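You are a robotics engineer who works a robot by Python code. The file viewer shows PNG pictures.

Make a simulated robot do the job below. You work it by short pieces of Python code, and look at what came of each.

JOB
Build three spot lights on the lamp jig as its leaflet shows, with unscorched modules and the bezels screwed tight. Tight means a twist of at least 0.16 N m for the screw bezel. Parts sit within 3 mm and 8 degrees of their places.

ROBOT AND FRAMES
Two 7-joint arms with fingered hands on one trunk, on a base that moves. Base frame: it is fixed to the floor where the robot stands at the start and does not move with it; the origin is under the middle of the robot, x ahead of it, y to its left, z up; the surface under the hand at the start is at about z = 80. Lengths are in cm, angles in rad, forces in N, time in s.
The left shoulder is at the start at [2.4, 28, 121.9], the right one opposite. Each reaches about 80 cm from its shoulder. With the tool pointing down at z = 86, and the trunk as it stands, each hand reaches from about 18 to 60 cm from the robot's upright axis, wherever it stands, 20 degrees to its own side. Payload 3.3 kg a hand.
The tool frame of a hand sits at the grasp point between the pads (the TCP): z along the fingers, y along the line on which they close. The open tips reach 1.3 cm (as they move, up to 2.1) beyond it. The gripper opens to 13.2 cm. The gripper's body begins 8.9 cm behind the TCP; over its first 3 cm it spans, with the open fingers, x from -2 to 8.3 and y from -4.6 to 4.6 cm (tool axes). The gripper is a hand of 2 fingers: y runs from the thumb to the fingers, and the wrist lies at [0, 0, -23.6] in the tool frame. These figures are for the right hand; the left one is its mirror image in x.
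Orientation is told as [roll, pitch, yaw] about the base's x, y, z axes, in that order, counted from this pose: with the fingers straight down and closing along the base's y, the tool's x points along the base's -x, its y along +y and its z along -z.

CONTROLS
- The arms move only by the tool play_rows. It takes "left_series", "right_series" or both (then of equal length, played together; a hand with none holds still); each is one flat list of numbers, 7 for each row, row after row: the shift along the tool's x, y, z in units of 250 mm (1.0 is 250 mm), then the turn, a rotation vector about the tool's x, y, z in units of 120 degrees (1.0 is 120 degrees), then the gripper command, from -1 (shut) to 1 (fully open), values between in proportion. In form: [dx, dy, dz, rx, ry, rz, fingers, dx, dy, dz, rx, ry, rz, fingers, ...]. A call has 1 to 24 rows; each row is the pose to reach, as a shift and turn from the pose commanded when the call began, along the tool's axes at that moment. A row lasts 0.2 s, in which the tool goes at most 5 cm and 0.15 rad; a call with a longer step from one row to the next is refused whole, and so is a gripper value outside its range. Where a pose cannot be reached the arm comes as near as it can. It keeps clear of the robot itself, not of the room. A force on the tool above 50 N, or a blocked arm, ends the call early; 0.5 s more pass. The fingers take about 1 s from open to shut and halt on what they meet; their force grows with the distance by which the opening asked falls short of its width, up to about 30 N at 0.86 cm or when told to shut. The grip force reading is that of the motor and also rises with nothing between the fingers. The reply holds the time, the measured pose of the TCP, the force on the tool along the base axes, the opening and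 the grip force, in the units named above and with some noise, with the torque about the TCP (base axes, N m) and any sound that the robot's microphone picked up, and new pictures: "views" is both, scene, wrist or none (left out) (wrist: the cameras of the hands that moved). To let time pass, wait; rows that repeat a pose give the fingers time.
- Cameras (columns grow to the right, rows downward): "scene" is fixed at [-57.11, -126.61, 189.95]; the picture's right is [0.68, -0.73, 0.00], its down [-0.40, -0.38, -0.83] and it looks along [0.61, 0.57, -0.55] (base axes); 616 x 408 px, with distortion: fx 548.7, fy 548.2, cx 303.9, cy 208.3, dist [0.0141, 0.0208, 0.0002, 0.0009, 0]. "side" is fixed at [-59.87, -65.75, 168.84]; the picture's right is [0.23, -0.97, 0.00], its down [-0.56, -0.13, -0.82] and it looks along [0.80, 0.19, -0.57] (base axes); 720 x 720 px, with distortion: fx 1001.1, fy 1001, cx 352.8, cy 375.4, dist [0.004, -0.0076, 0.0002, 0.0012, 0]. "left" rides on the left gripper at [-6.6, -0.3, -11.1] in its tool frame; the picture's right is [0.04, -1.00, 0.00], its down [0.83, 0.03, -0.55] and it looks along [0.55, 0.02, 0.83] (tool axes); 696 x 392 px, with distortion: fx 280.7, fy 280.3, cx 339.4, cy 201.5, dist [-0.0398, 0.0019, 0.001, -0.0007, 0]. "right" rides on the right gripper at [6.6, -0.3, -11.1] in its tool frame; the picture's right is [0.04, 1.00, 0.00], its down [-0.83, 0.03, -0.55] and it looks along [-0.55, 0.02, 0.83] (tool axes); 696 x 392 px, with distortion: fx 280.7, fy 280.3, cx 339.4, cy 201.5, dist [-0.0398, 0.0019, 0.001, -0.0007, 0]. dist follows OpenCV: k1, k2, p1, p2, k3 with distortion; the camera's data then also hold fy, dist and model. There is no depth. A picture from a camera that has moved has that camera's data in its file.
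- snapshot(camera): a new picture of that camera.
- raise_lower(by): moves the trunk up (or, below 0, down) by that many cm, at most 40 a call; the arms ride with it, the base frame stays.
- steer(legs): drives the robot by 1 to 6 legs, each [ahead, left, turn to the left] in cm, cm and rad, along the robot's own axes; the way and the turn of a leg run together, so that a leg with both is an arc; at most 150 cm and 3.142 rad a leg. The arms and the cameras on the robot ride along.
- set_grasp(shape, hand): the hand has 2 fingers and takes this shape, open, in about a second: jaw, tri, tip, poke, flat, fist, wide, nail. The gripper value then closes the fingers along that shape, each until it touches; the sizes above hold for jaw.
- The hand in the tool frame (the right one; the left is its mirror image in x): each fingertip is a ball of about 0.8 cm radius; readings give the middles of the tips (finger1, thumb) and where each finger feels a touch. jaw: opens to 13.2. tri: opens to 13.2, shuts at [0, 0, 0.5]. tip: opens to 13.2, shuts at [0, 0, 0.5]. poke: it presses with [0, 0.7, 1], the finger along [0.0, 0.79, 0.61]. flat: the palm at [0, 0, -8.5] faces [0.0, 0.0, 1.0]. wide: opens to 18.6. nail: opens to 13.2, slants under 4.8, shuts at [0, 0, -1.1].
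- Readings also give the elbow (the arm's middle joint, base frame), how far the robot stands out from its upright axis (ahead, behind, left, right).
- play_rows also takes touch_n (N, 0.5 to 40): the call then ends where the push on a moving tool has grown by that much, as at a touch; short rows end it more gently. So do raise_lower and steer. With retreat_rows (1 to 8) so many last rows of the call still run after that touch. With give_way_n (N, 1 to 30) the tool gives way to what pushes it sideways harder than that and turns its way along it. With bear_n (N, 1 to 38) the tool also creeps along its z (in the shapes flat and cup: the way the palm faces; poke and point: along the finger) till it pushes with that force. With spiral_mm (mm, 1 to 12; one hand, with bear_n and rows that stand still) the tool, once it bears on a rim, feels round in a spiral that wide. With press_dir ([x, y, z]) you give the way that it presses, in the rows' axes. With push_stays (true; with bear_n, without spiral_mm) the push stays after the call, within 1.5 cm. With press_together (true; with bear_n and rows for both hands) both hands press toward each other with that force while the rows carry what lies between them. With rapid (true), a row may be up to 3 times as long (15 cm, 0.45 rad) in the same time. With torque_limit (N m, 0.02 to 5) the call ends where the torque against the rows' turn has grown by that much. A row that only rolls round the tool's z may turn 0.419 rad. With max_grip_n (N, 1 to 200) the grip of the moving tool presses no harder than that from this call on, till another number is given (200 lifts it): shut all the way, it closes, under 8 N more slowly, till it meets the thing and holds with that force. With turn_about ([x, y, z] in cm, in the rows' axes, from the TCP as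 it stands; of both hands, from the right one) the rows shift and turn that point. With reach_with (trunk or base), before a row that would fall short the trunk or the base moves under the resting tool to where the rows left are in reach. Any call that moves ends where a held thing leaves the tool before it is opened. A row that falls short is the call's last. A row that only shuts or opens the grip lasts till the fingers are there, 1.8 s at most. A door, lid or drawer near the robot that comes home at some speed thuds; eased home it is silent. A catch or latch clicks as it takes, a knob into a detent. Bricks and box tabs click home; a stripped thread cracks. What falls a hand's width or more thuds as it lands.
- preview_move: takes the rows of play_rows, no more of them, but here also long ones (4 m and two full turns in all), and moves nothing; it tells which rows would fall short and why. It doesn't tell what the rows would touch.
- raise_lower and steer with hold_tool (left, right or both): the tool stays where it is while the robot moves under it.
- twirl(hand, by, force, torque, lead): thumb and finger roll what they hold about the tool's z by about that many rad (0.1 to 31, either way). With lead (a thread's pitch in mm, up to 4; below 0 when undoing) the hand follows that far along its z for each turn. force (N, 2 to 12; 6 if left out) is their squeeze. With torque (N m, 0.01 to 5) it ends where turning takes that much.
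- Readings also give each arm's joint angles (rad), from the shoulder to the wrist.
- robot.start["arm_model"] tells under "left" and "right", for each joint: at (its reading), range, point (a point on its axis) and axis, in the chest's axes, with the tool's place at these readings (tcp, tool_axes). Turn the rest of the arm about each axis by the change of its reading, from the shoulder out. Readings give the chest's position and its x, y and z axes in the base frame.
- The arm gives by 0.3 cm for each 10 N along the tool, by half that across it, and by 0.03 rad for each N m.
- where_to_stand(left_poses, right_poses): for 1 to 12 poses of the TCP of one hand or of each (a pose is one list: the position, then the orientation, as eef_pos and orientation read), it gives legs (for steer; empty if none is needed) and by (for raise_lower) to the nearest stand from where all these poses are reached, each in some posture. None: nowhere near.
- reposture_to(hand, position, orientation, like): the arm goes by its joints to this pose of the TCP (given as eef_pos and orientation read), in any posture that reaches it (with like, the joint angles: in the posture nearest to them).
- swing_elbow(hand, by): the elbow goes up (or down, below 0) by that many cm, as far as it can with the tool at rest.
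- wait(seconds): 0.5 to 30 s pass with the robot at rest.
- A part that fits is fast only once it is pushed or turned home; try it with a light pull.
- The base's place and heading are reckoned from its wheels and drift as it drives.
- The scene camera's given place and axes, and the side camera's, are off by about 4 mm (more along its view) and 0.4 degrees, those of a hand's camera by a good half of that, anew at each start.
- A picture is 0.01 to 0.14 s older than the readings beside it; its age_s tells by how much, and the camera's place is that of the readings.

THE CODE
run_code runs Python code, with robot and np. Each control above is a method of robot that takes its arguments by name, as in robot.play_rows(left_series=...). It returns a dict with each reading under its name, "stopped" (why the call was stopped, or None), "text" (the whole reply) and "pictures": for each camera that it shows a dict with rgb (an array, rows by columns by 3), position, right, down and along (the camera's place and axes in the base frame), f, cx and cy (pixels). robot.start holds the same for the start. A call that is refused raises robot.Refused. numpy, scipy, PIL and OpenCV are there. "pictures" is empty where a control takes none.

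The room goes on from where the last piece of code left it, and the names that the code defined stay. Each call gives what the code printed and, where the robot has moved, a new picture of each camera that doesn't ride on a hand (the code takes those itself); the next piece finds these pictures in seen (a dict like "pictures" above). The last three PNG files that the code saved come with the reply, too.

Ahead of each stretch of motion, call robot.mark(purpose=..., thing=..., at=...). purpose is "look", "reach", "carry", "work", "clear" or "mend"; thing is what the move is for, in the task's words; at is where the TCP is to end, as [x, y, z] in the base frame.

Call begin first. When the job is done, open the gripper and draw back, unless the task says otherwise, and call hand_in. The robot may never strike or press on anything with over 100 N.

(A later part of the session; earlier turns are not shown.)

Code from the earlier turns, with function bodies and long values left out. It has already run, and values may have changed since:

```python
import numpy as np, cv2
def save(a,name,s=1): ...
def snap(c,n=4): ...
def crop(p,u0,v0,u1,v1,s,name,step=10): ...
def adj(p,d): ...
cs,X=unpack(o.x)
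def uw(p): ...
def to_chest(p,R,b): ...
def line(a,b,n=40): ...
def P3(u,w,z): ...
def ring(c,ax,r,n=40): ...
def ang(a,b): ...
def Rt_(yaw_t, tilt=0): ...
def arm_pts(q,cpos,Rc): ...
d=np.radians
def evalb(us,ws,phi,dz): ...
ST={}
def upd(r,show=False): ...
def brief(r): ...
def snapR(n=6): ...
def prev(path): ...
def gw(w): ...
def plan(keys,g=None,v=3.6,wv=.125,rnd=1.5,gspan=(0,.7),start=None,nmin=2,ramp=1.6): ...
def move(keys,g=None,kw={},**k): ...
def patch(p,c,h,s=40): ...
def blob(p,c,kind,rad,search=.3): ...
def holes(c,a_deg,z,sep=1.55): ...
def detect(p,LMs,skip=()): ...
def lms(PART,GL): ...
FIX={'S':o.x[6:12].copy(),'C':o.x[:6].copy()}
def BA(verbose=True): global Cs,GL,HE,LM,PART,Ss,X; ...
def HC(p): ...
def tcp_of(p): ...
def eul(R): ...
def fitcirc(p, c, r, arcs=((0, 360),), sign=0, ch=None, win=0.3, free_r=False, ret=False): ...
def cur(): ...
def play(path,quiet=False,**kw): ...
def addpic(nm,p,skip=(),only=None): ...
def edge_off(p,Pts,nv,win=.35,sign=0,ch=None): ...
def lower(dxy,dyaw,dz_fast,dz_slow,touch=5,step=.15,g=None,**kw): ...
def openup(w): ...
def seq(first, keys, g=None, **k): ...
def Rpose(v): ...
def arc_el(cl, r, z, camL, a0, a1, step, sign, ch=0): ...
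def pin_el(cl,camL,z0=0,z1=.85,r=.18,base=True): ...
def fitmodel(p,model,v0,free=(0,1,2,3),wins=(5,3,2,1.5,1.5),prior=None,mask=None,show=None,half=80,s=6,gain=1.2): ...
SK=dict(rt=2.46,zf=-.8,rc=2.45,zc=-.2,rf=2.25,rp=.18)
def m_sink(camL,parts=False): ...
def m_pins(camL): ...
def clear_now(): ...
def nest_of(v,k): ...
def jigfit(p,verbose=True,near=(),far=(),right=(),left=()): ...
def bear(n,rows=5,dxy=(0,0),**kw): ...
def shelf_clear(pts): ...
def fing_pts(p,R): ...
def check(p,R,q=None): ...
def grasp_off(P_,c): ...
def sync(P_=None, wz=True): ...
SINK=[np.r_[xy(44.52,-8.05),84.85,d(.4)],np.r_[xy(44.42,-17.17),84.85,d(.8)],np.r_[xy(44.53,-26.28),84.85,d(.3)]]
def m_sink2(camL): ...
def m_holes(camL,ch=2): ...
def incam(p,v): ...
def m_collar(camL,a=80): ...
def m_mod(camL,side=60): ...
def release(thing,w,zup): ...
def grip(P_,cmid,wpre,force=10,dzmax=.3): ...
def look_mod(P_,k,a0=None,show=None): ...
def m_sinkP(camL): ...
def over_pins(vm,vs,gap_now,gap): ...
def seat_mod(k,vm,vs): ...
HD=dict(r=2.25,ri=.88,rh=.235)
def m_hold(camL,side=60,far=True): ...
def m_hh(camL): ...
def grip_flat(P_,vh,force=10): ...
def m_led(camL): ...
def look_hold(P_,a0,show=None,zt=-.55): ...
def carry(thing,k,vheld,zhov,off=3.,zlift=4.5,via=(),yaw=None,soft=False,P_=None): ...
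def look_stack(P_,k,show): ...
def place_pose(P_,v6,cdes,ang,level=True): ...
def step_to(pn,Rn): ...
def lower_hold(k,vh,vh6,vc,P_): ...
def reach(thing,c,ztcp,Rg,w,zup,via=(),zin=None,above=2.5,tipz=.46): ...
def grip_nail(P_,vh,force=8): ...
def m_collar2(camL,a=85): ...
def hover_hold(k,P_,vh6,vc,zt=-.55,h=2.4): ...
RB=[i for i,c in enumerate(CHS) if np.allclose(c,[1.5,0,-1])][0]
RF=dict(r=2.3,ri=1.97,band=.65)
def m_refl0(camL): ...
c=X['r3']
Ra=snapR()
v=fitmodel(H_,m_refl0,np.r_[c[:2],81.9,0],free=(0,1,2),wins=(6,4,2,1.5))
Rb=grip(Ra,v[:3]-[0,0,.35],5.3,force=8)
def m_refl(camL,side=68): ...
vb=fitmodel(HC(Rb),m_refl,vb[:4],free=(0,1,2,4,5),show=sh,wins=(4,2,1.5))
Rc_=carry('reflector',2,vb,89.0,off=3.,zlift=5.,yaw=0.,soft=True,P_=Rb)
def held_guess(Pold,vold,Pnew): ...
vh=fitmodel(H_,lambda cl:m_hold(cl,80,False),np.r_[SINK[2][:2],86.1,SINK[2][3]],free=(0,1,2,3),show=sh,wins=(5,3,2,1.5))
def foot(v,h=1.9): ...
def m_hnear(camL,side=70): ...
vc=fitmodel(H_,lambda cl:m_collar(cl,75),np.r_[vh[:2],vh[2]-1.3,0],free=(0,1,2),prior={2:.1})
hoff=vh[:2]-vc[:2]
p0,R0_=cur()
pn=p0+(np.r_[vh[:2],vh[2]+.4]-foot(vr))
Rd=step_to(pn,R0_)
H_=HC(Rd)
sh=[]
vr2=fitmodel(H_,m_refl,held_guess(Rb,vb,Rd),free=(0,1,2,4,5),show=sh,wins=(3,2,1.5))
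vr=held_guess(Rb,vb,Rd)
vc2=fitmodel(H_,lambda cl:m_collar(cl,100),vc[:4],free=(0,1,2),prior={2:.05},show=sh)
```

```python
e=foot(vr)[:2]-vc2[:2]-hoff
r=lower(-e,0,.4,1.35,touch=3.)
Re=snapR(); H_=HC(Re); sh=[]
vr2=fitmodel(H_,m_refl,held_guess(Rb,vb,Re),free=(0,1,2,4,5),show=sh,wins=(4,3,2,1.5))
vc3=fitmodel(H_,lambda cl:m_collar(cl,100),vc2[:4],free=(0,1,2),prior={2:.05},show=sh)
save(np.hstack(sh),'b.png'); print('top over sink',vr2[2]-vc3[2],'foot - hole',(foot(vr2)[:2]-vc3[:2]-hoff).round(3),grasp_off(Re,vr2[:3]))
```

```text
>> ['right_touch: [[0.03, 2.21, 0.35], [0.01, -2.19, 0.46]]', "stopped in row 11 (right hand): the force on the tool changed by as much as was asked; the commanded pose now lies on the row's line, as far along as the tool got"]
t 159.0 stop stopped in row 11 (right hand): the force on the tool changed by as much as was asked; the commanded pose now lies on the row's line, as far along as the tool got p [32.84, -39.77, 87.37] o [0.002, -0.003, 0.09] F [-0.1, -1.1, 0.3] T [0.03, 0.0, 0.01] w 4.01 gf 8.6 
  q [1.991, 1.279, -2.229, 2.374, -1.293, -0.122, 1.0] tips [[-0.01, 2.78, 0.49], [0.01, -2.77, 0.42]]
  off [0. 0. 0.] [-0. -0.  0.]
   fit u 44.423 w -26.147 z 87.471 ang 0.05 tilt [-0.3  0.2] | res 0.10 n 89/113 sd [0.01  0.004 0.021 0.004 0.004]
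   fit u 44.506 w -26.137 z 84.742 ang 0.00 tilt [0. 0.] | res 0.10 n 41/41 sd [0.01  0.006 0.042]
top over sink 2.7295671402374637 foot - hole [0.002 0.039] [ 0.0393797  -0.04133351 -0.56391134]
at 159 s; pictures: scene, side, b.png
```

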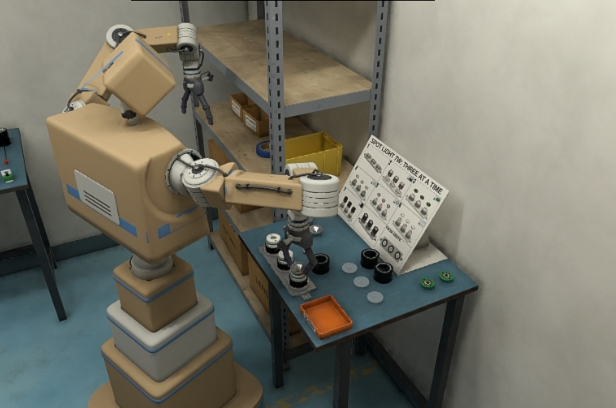

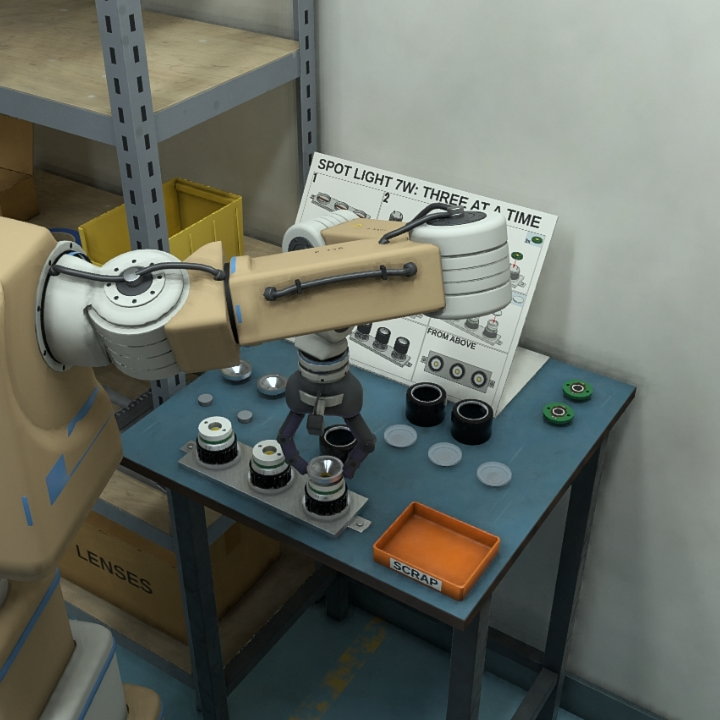

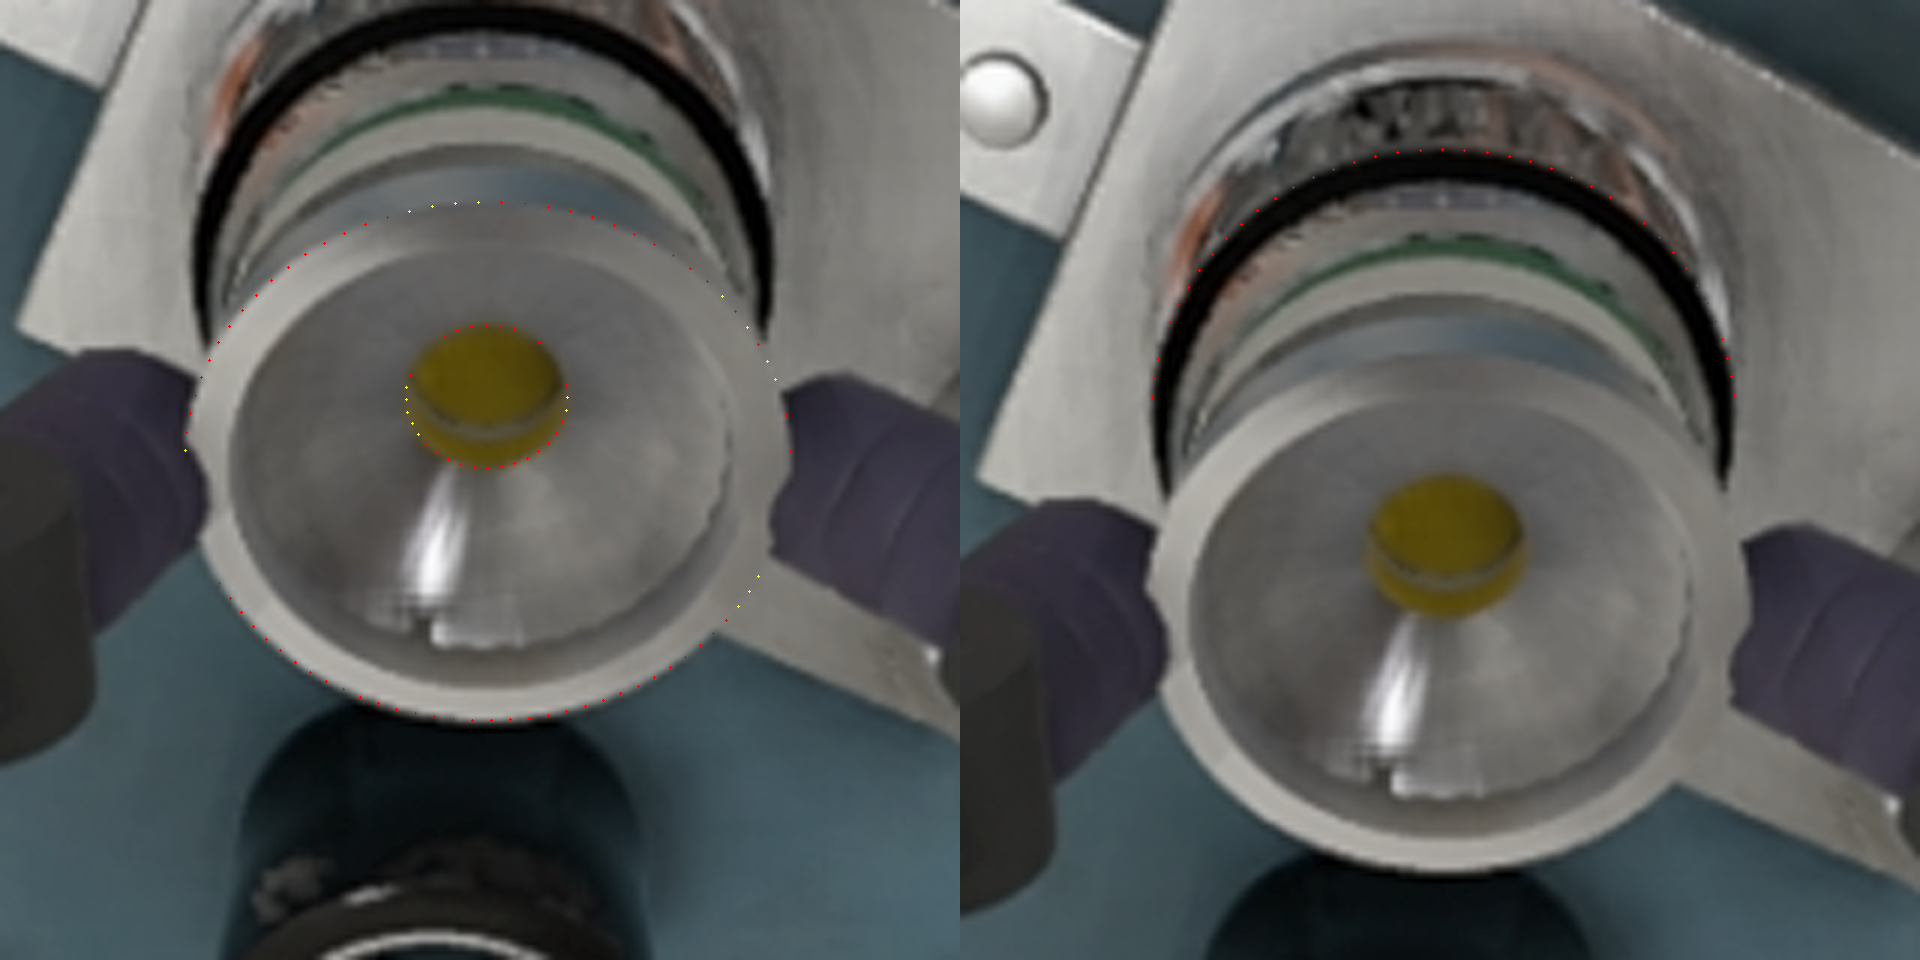

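```python
release('reflector',6.0,90.3)
Rg=Rt_(d(33),0); c=X['r2']
Ra=reach('reflector',c,82.1,Rg,6.0,90.3,zin=87.,above=2.2)
sh=[]; v=fitmodel(HC(Ra),m_refl0,np.r_[c[:2],81.9,0],free=(0,1,2),show=sh,wins=(6,4,2,1.5)); save(Ra['rgb'],'a.png',2); print(grasp_off(Ra,v[:3]-[0,0,.35]))
Sn=adj(snap('side',6),FIX['S']); crop(Sn,185,395,375,535,6,'b.png',0)
```

```text
>> ['right_mean force: [0.21, 0.04, 0.36]']
t 160.1 stop None p [32.84, -39.78, 87.35] o [0.002, -0.003, 0.09] F [0.4, -0.3, 0.0] T [0.01, 0.0, -0.05] w 6.01 gf 0.1 
  q [1.99, 1.279, -2.229, 2.374, -1.293, -0.122, 1.0] tips [[0.05, 3.82, 0.49], [-0.04, -3.82, 0.38]]
  off [ 0.   -0.01 -0.02] [-0. -0.  0.]
t 163.6 stop None p [56.16, -25.51, 82.04] o [-0.003, -0.005, 0.219] F [0.3, -1.2, 0.0] T [-0.02, 0.02, 0.0] w 6.01 gf 0.0 
  q [1.632, 0.321, -2.135, 1.127, -1.075, 0.253, 0.695] tips [[0.05, 3.82, 0.49], [0.02, -3.91, 0.35]]
  off [ 0.08 -0.16 -0.06] [-0.003 -0.005 -0.006]
clear 8.5
   fit u 61.573 w -4.700 z 81.846 ang 0.00 tilt [0. 0.] | res 0.10 n 90/90 sd [0.007 0.003 0.011]
[-0.14448005 -0.03341722 -0.01504286]
at 164 s; pictures: scene, side, a.png, b.png
```

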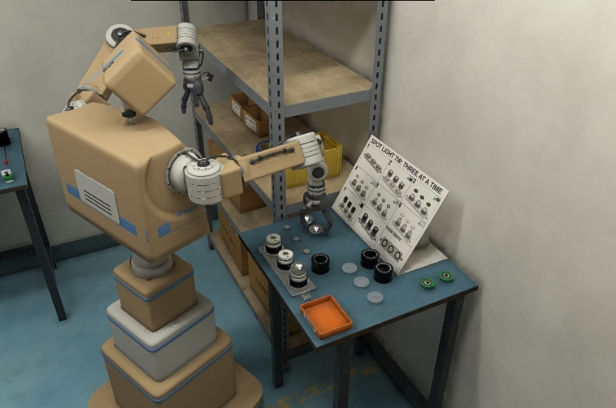

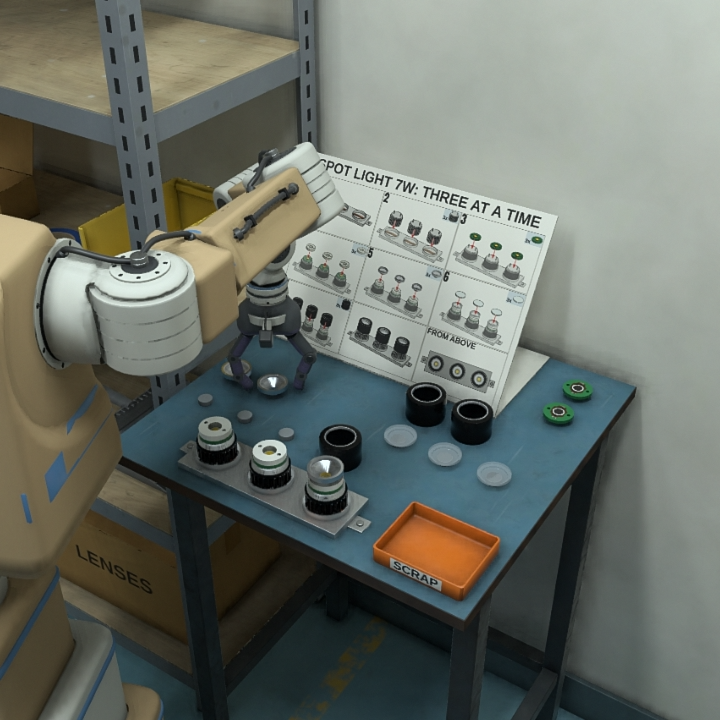

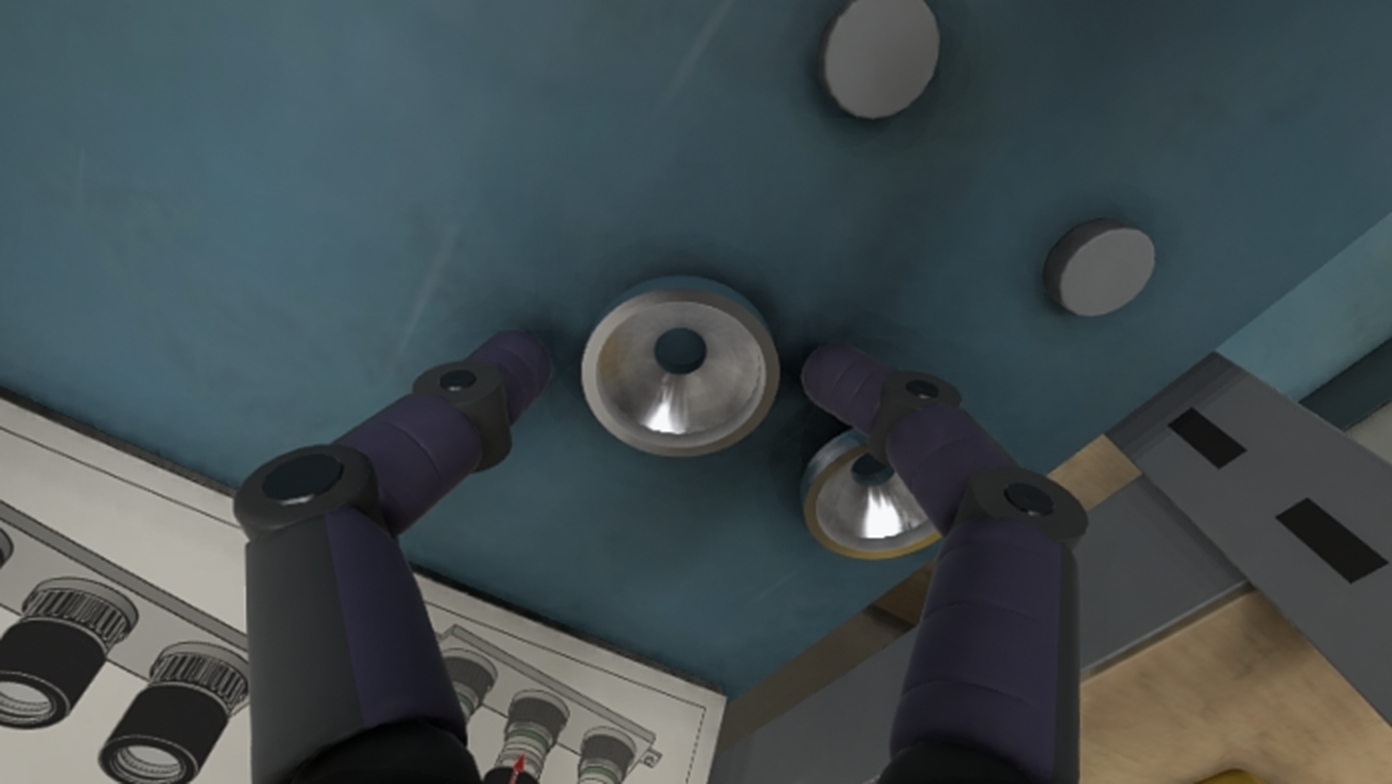

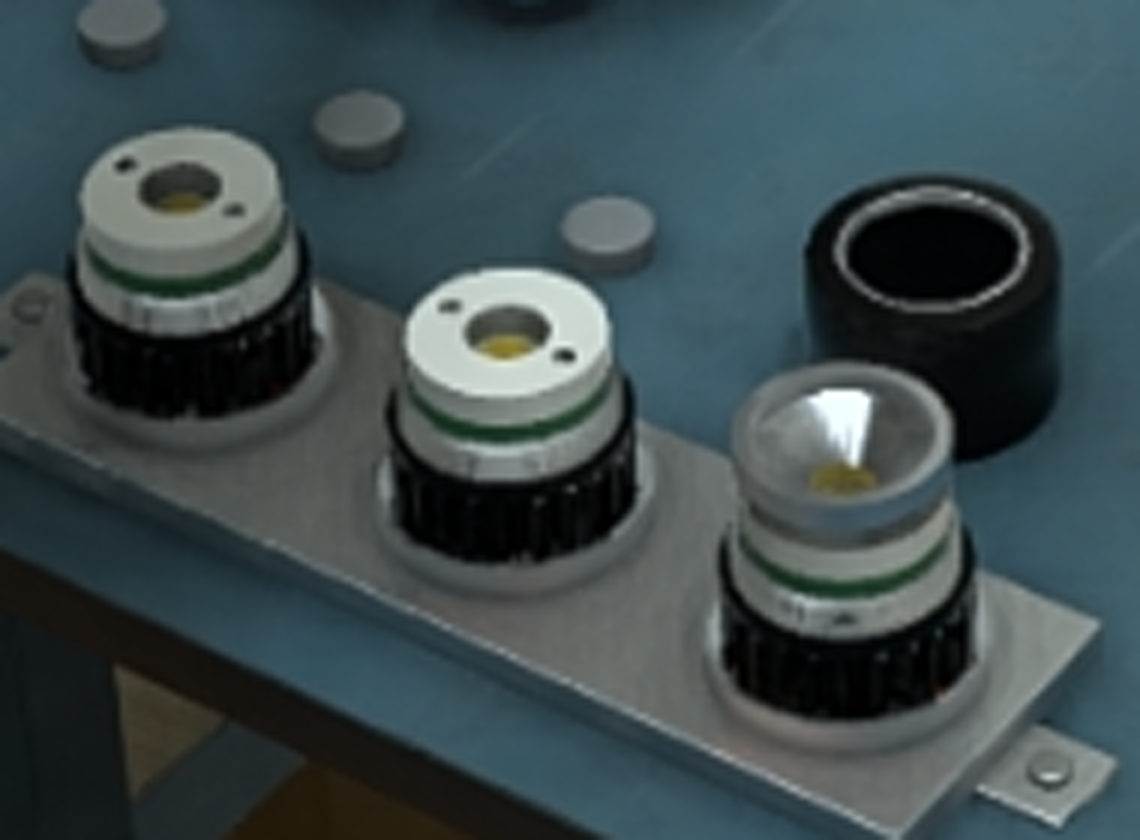

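```python
def refl_go(k,Ra,v,via=(),zlift=5.):
    global Rb,vb,hoff,vc2,Rd,vr
    Rb=grip(Ra,v[:3]-[0,0,.33],5.3,force=8)
    vb=fitmodel(HC(Rb),m_refl,v[:4],free=(0,1,2,4,5),wins=(5,3,2,1.5)); print(grasp_off(Rb,vb[:3]))
    assert 3.85<ST['right_grip_width']<4.3 and abs(vb[4:]).max()<.06
    Rc_=carry('reflector',k,vb,89.0,off=3.,zlift=zlift,yaw=0.,soft=True,P_=Rb,via=via)
    H_=HC(Rc_); sh=[]; vr=held_guess(Rb,vb,Rc_)
    vr2=fitmodel(H_,m_refl,vr,free=(0,1,2,4,5),show=sh,wins=(4,3,2,1.5),s=4)
    vh=fitmodel(H_,lambda cl:m_hold(cl,80,False),np.r_[SINK[k][:2],86.1,SINK[k][3]],free=(0,1,2,3),show=sh,wins=(6,4,3,2,1.5),s=4)
    vc=fitmodel(H_,lambda cl:m_collar(cl,75),np.r_[vh[:2],vh[2]-1.3,0],free=(0,1,2),prior={2:.1})
    save(np.hstack(sh),'a.png')
    hoff=vh[:2]-vc[:2]; print('hole - collar',hoff.round(3),'slip',(foot(vr2)-foot(vr)).round(2))
    assert np.linalg.norm(foot(vr2)-foot(vr))<.15 and np.linalg.norm(hoff)<.2 and np.linalg.norm(vh[:2]-SINK[k][:2])<.5
    p0,R0_=cur(); Rd=step_to(p0+(np.r_[vh[:2],vh[2]+.4]-foot(vr)),R0_)
    H_=HC(Rd); sh=[]; vr=held_guess(Rb,vb,Rd)
    vr2=fitmodel(H_,m_refl,vr,free=(0,1,2,4,5),show=sh,wins=(3,2,1.5),s=4)
    vc2=fitmodel(H_,lambda cl:m_collar(cl,100),vc[:4],free=(0,1,2),prior={2:.05},show=sh,s=4)
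    save(np.hstack(sh),'b.png')
    print('foot - hole',(foot(vr)[:2]-vc2[:2]-hoff).round(3),(foot(vr2)[:2]-vc2[:2]-hoff).round(3),'gap',foot(vr)[2]-vc2[2]-1.35)
def refl_down():
    global Re,vr2,vc3
    e=foot(vr)[:2]-vc2[:2]-hoff; gap=foot(vr)[2]-vc2[2]-1.35
    r=lower(-e,0,max(.15,gap-.2),1.05,touch=3.)
    Re=snapR(); H_=HC(Re); sh=[]
    vr2=fitmodel(H_,m_refl,held_guess(Rb,vb,Re),free=(0,1,2,4,5),show=sh,wins=(4,3,2,1.5),s=4)
    vc3=fitmodel(H_,lambda cl:m_collar(cl,100),vc2[:4],free=(0,1,2),prior={2:.05},show=sh,s=4)
    save(np.hstack(sh),'c.png'); print('top over sink',vr2[2]-vc3[2],'foot - hole',(foot(vr2)[:2]-vc3[:2]-hoff).round(3),grasp_off(Re,vr2[:3]))
    return vr2[2]-vc3[2]
refl_go(1,Ra,v)
```

```text
grasp offset (tool) [-0.14 -0.03 -0.04]
  >> ['right_touch: [[0.17, 2.29, 0.44], [0.01, -2.29, 0.53]]']
t 164.9 stop None p [56.23, -25.48, 81.9] o [-0.001, -0.003, 0.219] F [-1.0, 0.4, -0.6] T [0.04, -0.01, 0.01] w 4.25 gf 7.7 
  q [1.63, 0.318, -2.136, 1.119, -1.073, 0.258, 0.689] tips [[-0.05, 2.97, 0.51], [-0.02, -2.92, 0.4]]
  off [ 0.01 -0.13 -0.24] [-0.001 -0.003 -0.006]
   fit u 61.541 w -4.644 z 81.919 ang 0.00 tilt [-0.3 -0. ] | res 0.10 n 112/113 sd [0.008 0.004 0.018 0.003 0.004]
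[-0.0753958  -0.07197618 -0.39347638]
  >> ['right_touch: [[0.01, 2.26, 0.49], [0.01, -2.27, 0.5]]']
t 168.3 stop None p [38.78, -30.61, 89.12] o [-0.001, 0.002, 0.218] F [0.5, -0.1, 0.2] T [0.01, 0.0, -0.03] w 4.11 gf 7.8 
  q [1.888, 0.841, -2.065, 2.232, -1.241, -0.009, 1.171] tips [[-0.03, 2.77, 0.58], [-0.02, -2.92, 0.4]]
  off [0.12 0.04 0.05] [-0.001  0.002 -0.007]
   fit u 46.884 w -15.543 z 89.086 ang 0.10 tilt [-0.6  0.1] | res 0.10 n 75/113 sd [0.013 0.006 0.022 0.006 0.009]
   fit u 44.488 w -17.293 z 86.159 ang 0.22 tilt [0. 0.] | res 0.20 n 91/119 sd [0.006 0.004 0.025 0.004]
   fit u 44.526 w -17.216 z 84.718 ang 0.00 tilt [0. 0.] | res 0.12 n 42/53 sd [0.006 0.004 0.032]
hole - collar [-0.063 -0.06 ] slip [-0.07 -0.03  0.01]
  >> ['right_touch: [[0.08, 2.26, 0.53], [-0.01, -2.31, 0.49]]']
t 169.5 stop None p [35.75, -31.47, 88.54] o [-0.001, 0.002, 0.218] F [-0.3, -0.9, -0.2] T [-0.02, -0.01, -0.03] w 4.11 gf 7.7 
  q [1.908, 0.895, -2.114, 2.363, -1.227, -0.07, 1.234] tips [[-0.03, 2.77, 0.58], [-0.02, -2.92, 0.4]]
  off [0.   0.01 0.09] [-0.001  0.002 -0.007]
   fit u 44.367 w -17.210 z 88.529 ang 0.08 tilt [-0.5  0.3] | res 0.10 n 81/113 sd [0.011 0.005 0.022 0.004 0.005]
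   fit u 44.527 w -17.061 z 84.764 ang 0.00 tilt [0. 0.] | res 0.19 n 39/41 sd [0.011 0.007 0.048]
foot - hole [-0.08  -0.014] [-0.153 -0.037] gap 0.5010052169160644
at 170 s; pictures: scene, side, a.png, b.png
```

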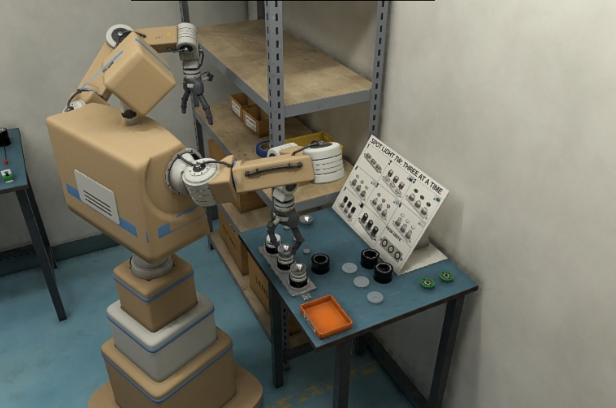

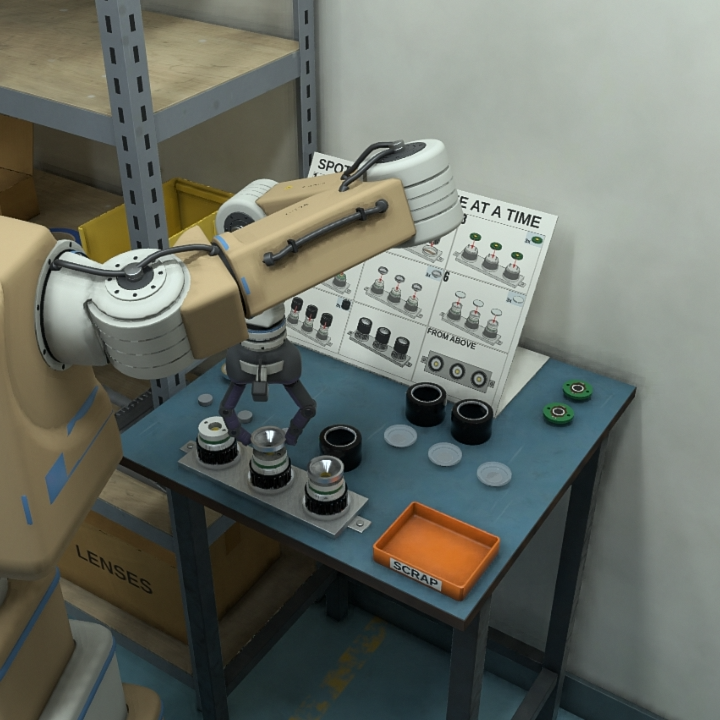

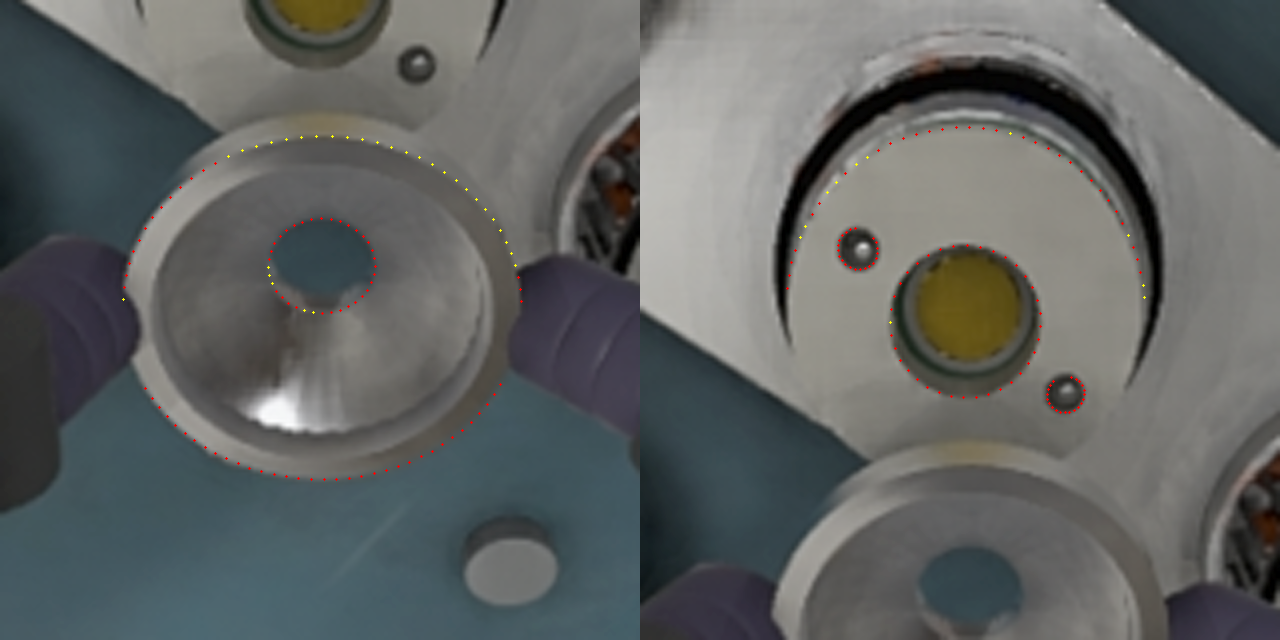

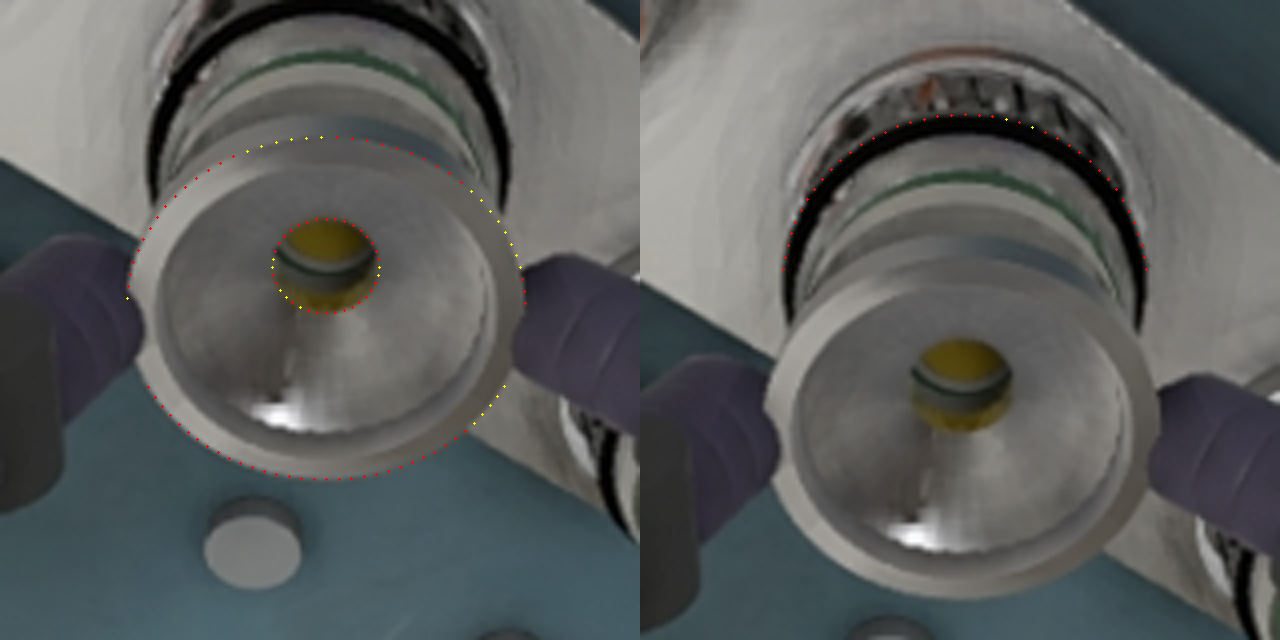

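```python
vr=vr2; h=refl_down()
```

```text
Traceback (most recent call last):
  File "code86", line 1, in <module>
    vr=vr2; h=refl_down()
              ~~~~~~~~~^^
  File "code85", line 23, in refl_down
    r=lower(-e,0,max(.15,gap-.2),1.05,touch=3.)
  File "code29", line 10, in lower
    return play(path,touch_n=touch,**kw)
  File "code26", line 38, in play
    r=upd(robot.play_rows(right_series=rows_from(p0,R0_,part),**kw)); GC[0]=part[-1][2]
          ~~~~~~~~~~~~~~~^^^^^^^^^^^^^^^^^^^^^^^^^^^^^^^^^^^^^^^^^^
Refused: row 1 steps farther than a row can; nothing moved
at 170 s; pictures: scene, side
```

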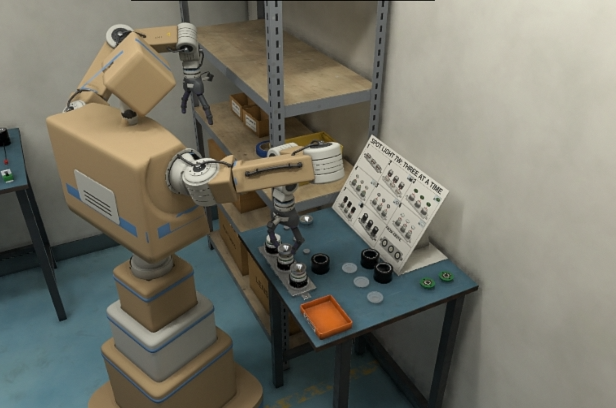

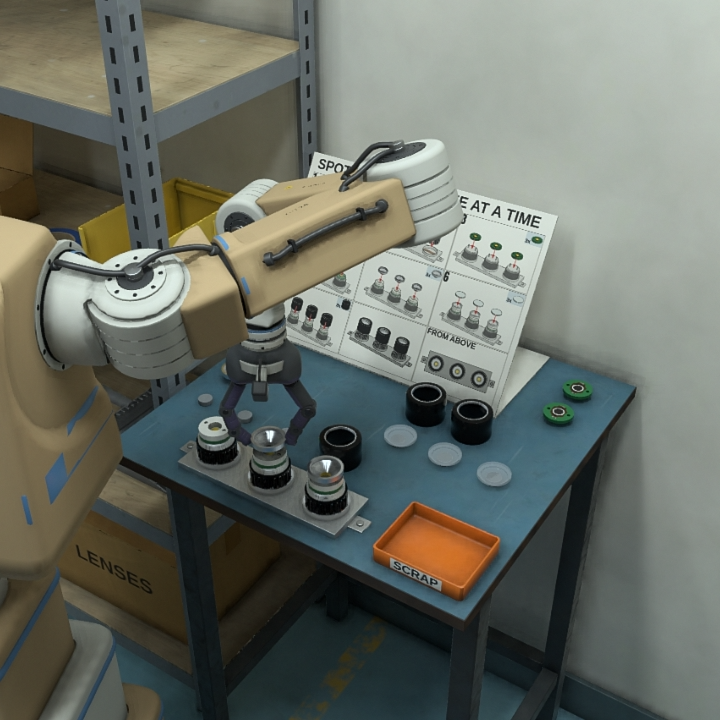

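```python
_lower=lower
def lower(dxy,*a,**k):
    assert np.linalg.norm(dxy[:2])<.45, dxy
    return _lower(dxy,*a,**k)
vr=fitmodel(HC(Rd),m_refl,held_guess(Rb,vb,Rd),free=(0,1,2,4,5),wins=(3,2,1.5))
print(foot(vr)[:2]-vc2[:2]-hoff)
h=refl_down()
```

```text
fit u 44.367 w -17.210 z 88.529 ang 0.08 tilt [-0.5  0.3] | res 0.10 n 81/113 sd [0.011 0.005 0.022 0.004 0.005]
[-0.15291343 -0.03653104]
  >> ['right_touch: [[0.07, 2.24, 0.34], [-0.04, -2.27, 0.42]]', "stopped in row 10 (right hand): the force on the tool changed by as much as was asked; the commanded pose now lies on the row's line, as far along as the tool got"]
t 172.2 stop stopped in row 10 (right hand): the force on the tool changed by as much as was asked; the commanded pose now lies on the row's line, as far along as the tool got p [35.82, -31.43, 87.44] o [-0.001, 0.002, 0.218] F [0.1, -0.1, 0.9] T [-0.04, 0.0, 0.0] w 4.05 gf 8.1 
  q [1.868, 0.887, -2.121, 2.334, -1.211, -0.101, 1.213] tips [[-0.03, 2.77, 0.58], [0.0, -2.78, 0.42]]
  off [0. 0. 0.] [-0. -0. -0.]
   fit u 44.420 w -17.252 z 87.512 ang 0.12 tilt [0.9 1.1] | res 0.10 n 81/113 sd [0.01  0.005 0.021 0.004 0.005]
   fit u 44.485 w -17.195 z 84.742 ang 0.00 tilt [0. 0.] | res 0.10 n 40/41 sd [0.01  0.006 0.043]
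top over sink 2.7697525718056397 foot - hole [-0.041  0.07 ] [ 0.00465785 -0.0744535  -0.53497778]
at 172 s; pictures: scene, side, c.png
```

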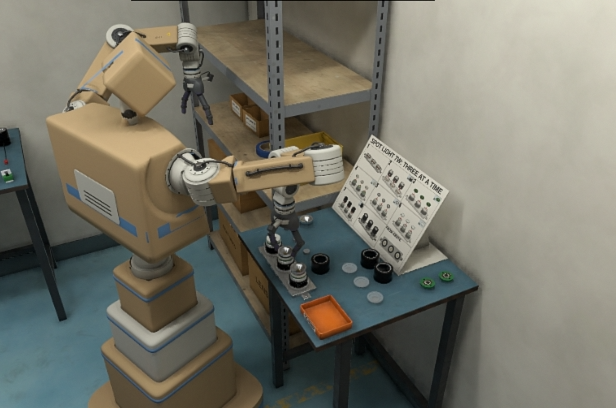

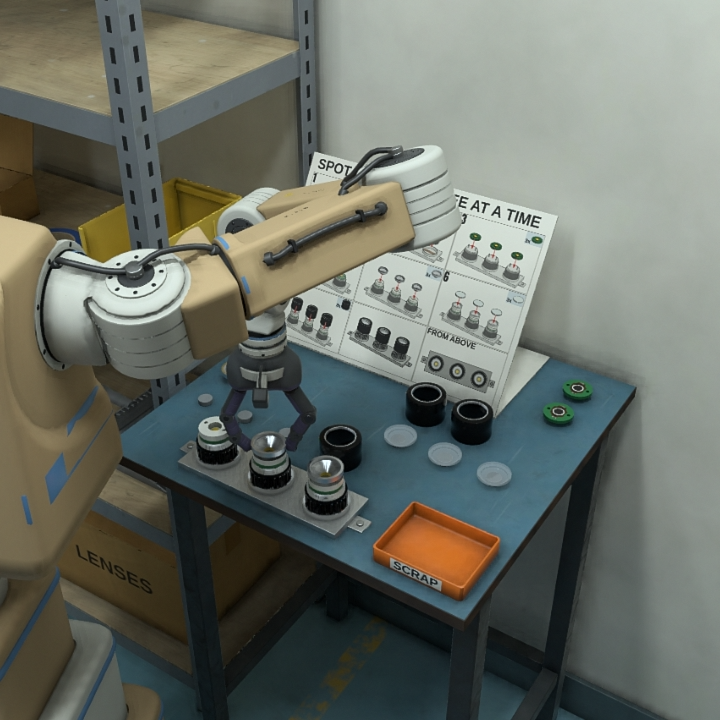

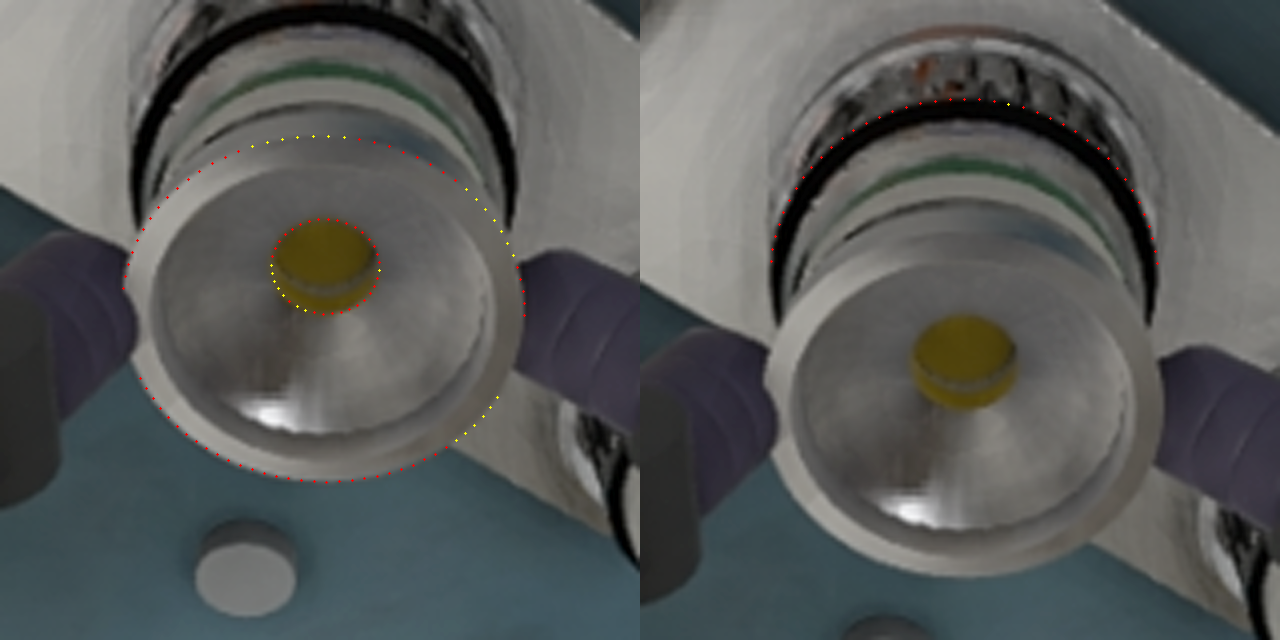

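```python
Rg=Rt_(d(58),d(7)); c=X['r1']; p0,R0_=cur()
tg=np.r_[c[:2],82.1]; hv=(tg-p0)[:2]; hv/=np.linalg.norm(hv)
pth=plan([((p0[0],p0[1],90.3),R0_),(np.r_[tg[:2]-hv*.7,87.],Rg),(tg+[0,0,2.2],Rg),(tg,Rg)],rnd=1.,v=3.2)
ck=[check(p,R) for p,R,g in pth]; print(min(k['arm'] for k in ck),min(k['fing'] for k in ck),min(k['m'] for k in ck))
assert min(k['arm'] for k in ck)>3 and min(k['fing'] for k in ck)>1.8
release('reflector',6.0,90.3)
Ra=reach('reflector',c,82.1,Rg,6.0,90.3,zin=87.,above=2.2)
sh=[]; v=fitmodel(HC(Ra),m_refl0,np.r_[c[:2],81.9,0],free=(0,1,2),show=sh,wins=(6,4,2,1.5)); save(Ra['rgb'],'a.png',2); save(sh[0],'b.png'); print(grasp_off(Ra,v[:3]-[0,0,.35]))
```

```text
4.0 2.3 0.17
  >> ['right_mean force: [-0.06, 0.02, 0.54]']
t 173.1 stop None p [35.83, -31.43, 87.42] o [0.001, 0.002, 0.218] F [1.0, -0.2, -0.7] T [0.02, -0.01, 0.0] w 5.94 gf 0.0 
  q [1.866, 0.885, -2.121, 2.334, -1.21, -0.101, 1.213] tips [[-0.03, 3.72, 0.48], [0.01, -3.9, 0.37]]
  off [ 0.01  0.   -0.02] [ 0.002 -0.    -0.   ]
t 176.7 stop None p [58.43, -18.82, 82.16] o [-0.002, -0.124, 0.668] F [0.6, -0.4, -0.2] T [0.01, 0.03, -0.02] w 5.96 gf 0.1 
  q [1.62, 0.225, -2.121, 1.11, -0.963, 0.211, 0.351] tips [[0.0, 3.86, 0.49], [0.01, -3.9, 0.37]]
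  off [0.07 0.07 0.06] [-0.002 -0.002  0.006]
clear 3.9
   fit u 61.511 w 2.533 z 82.023 ang 0.00 tilt [0. 0.] | res 0.10 n 90/90 sd [0.007 0.006 0.011]
[-0.06818427 -0.22460768  0.14611504]
at 177 s; pictures: scene, side, a.png, b.png
```

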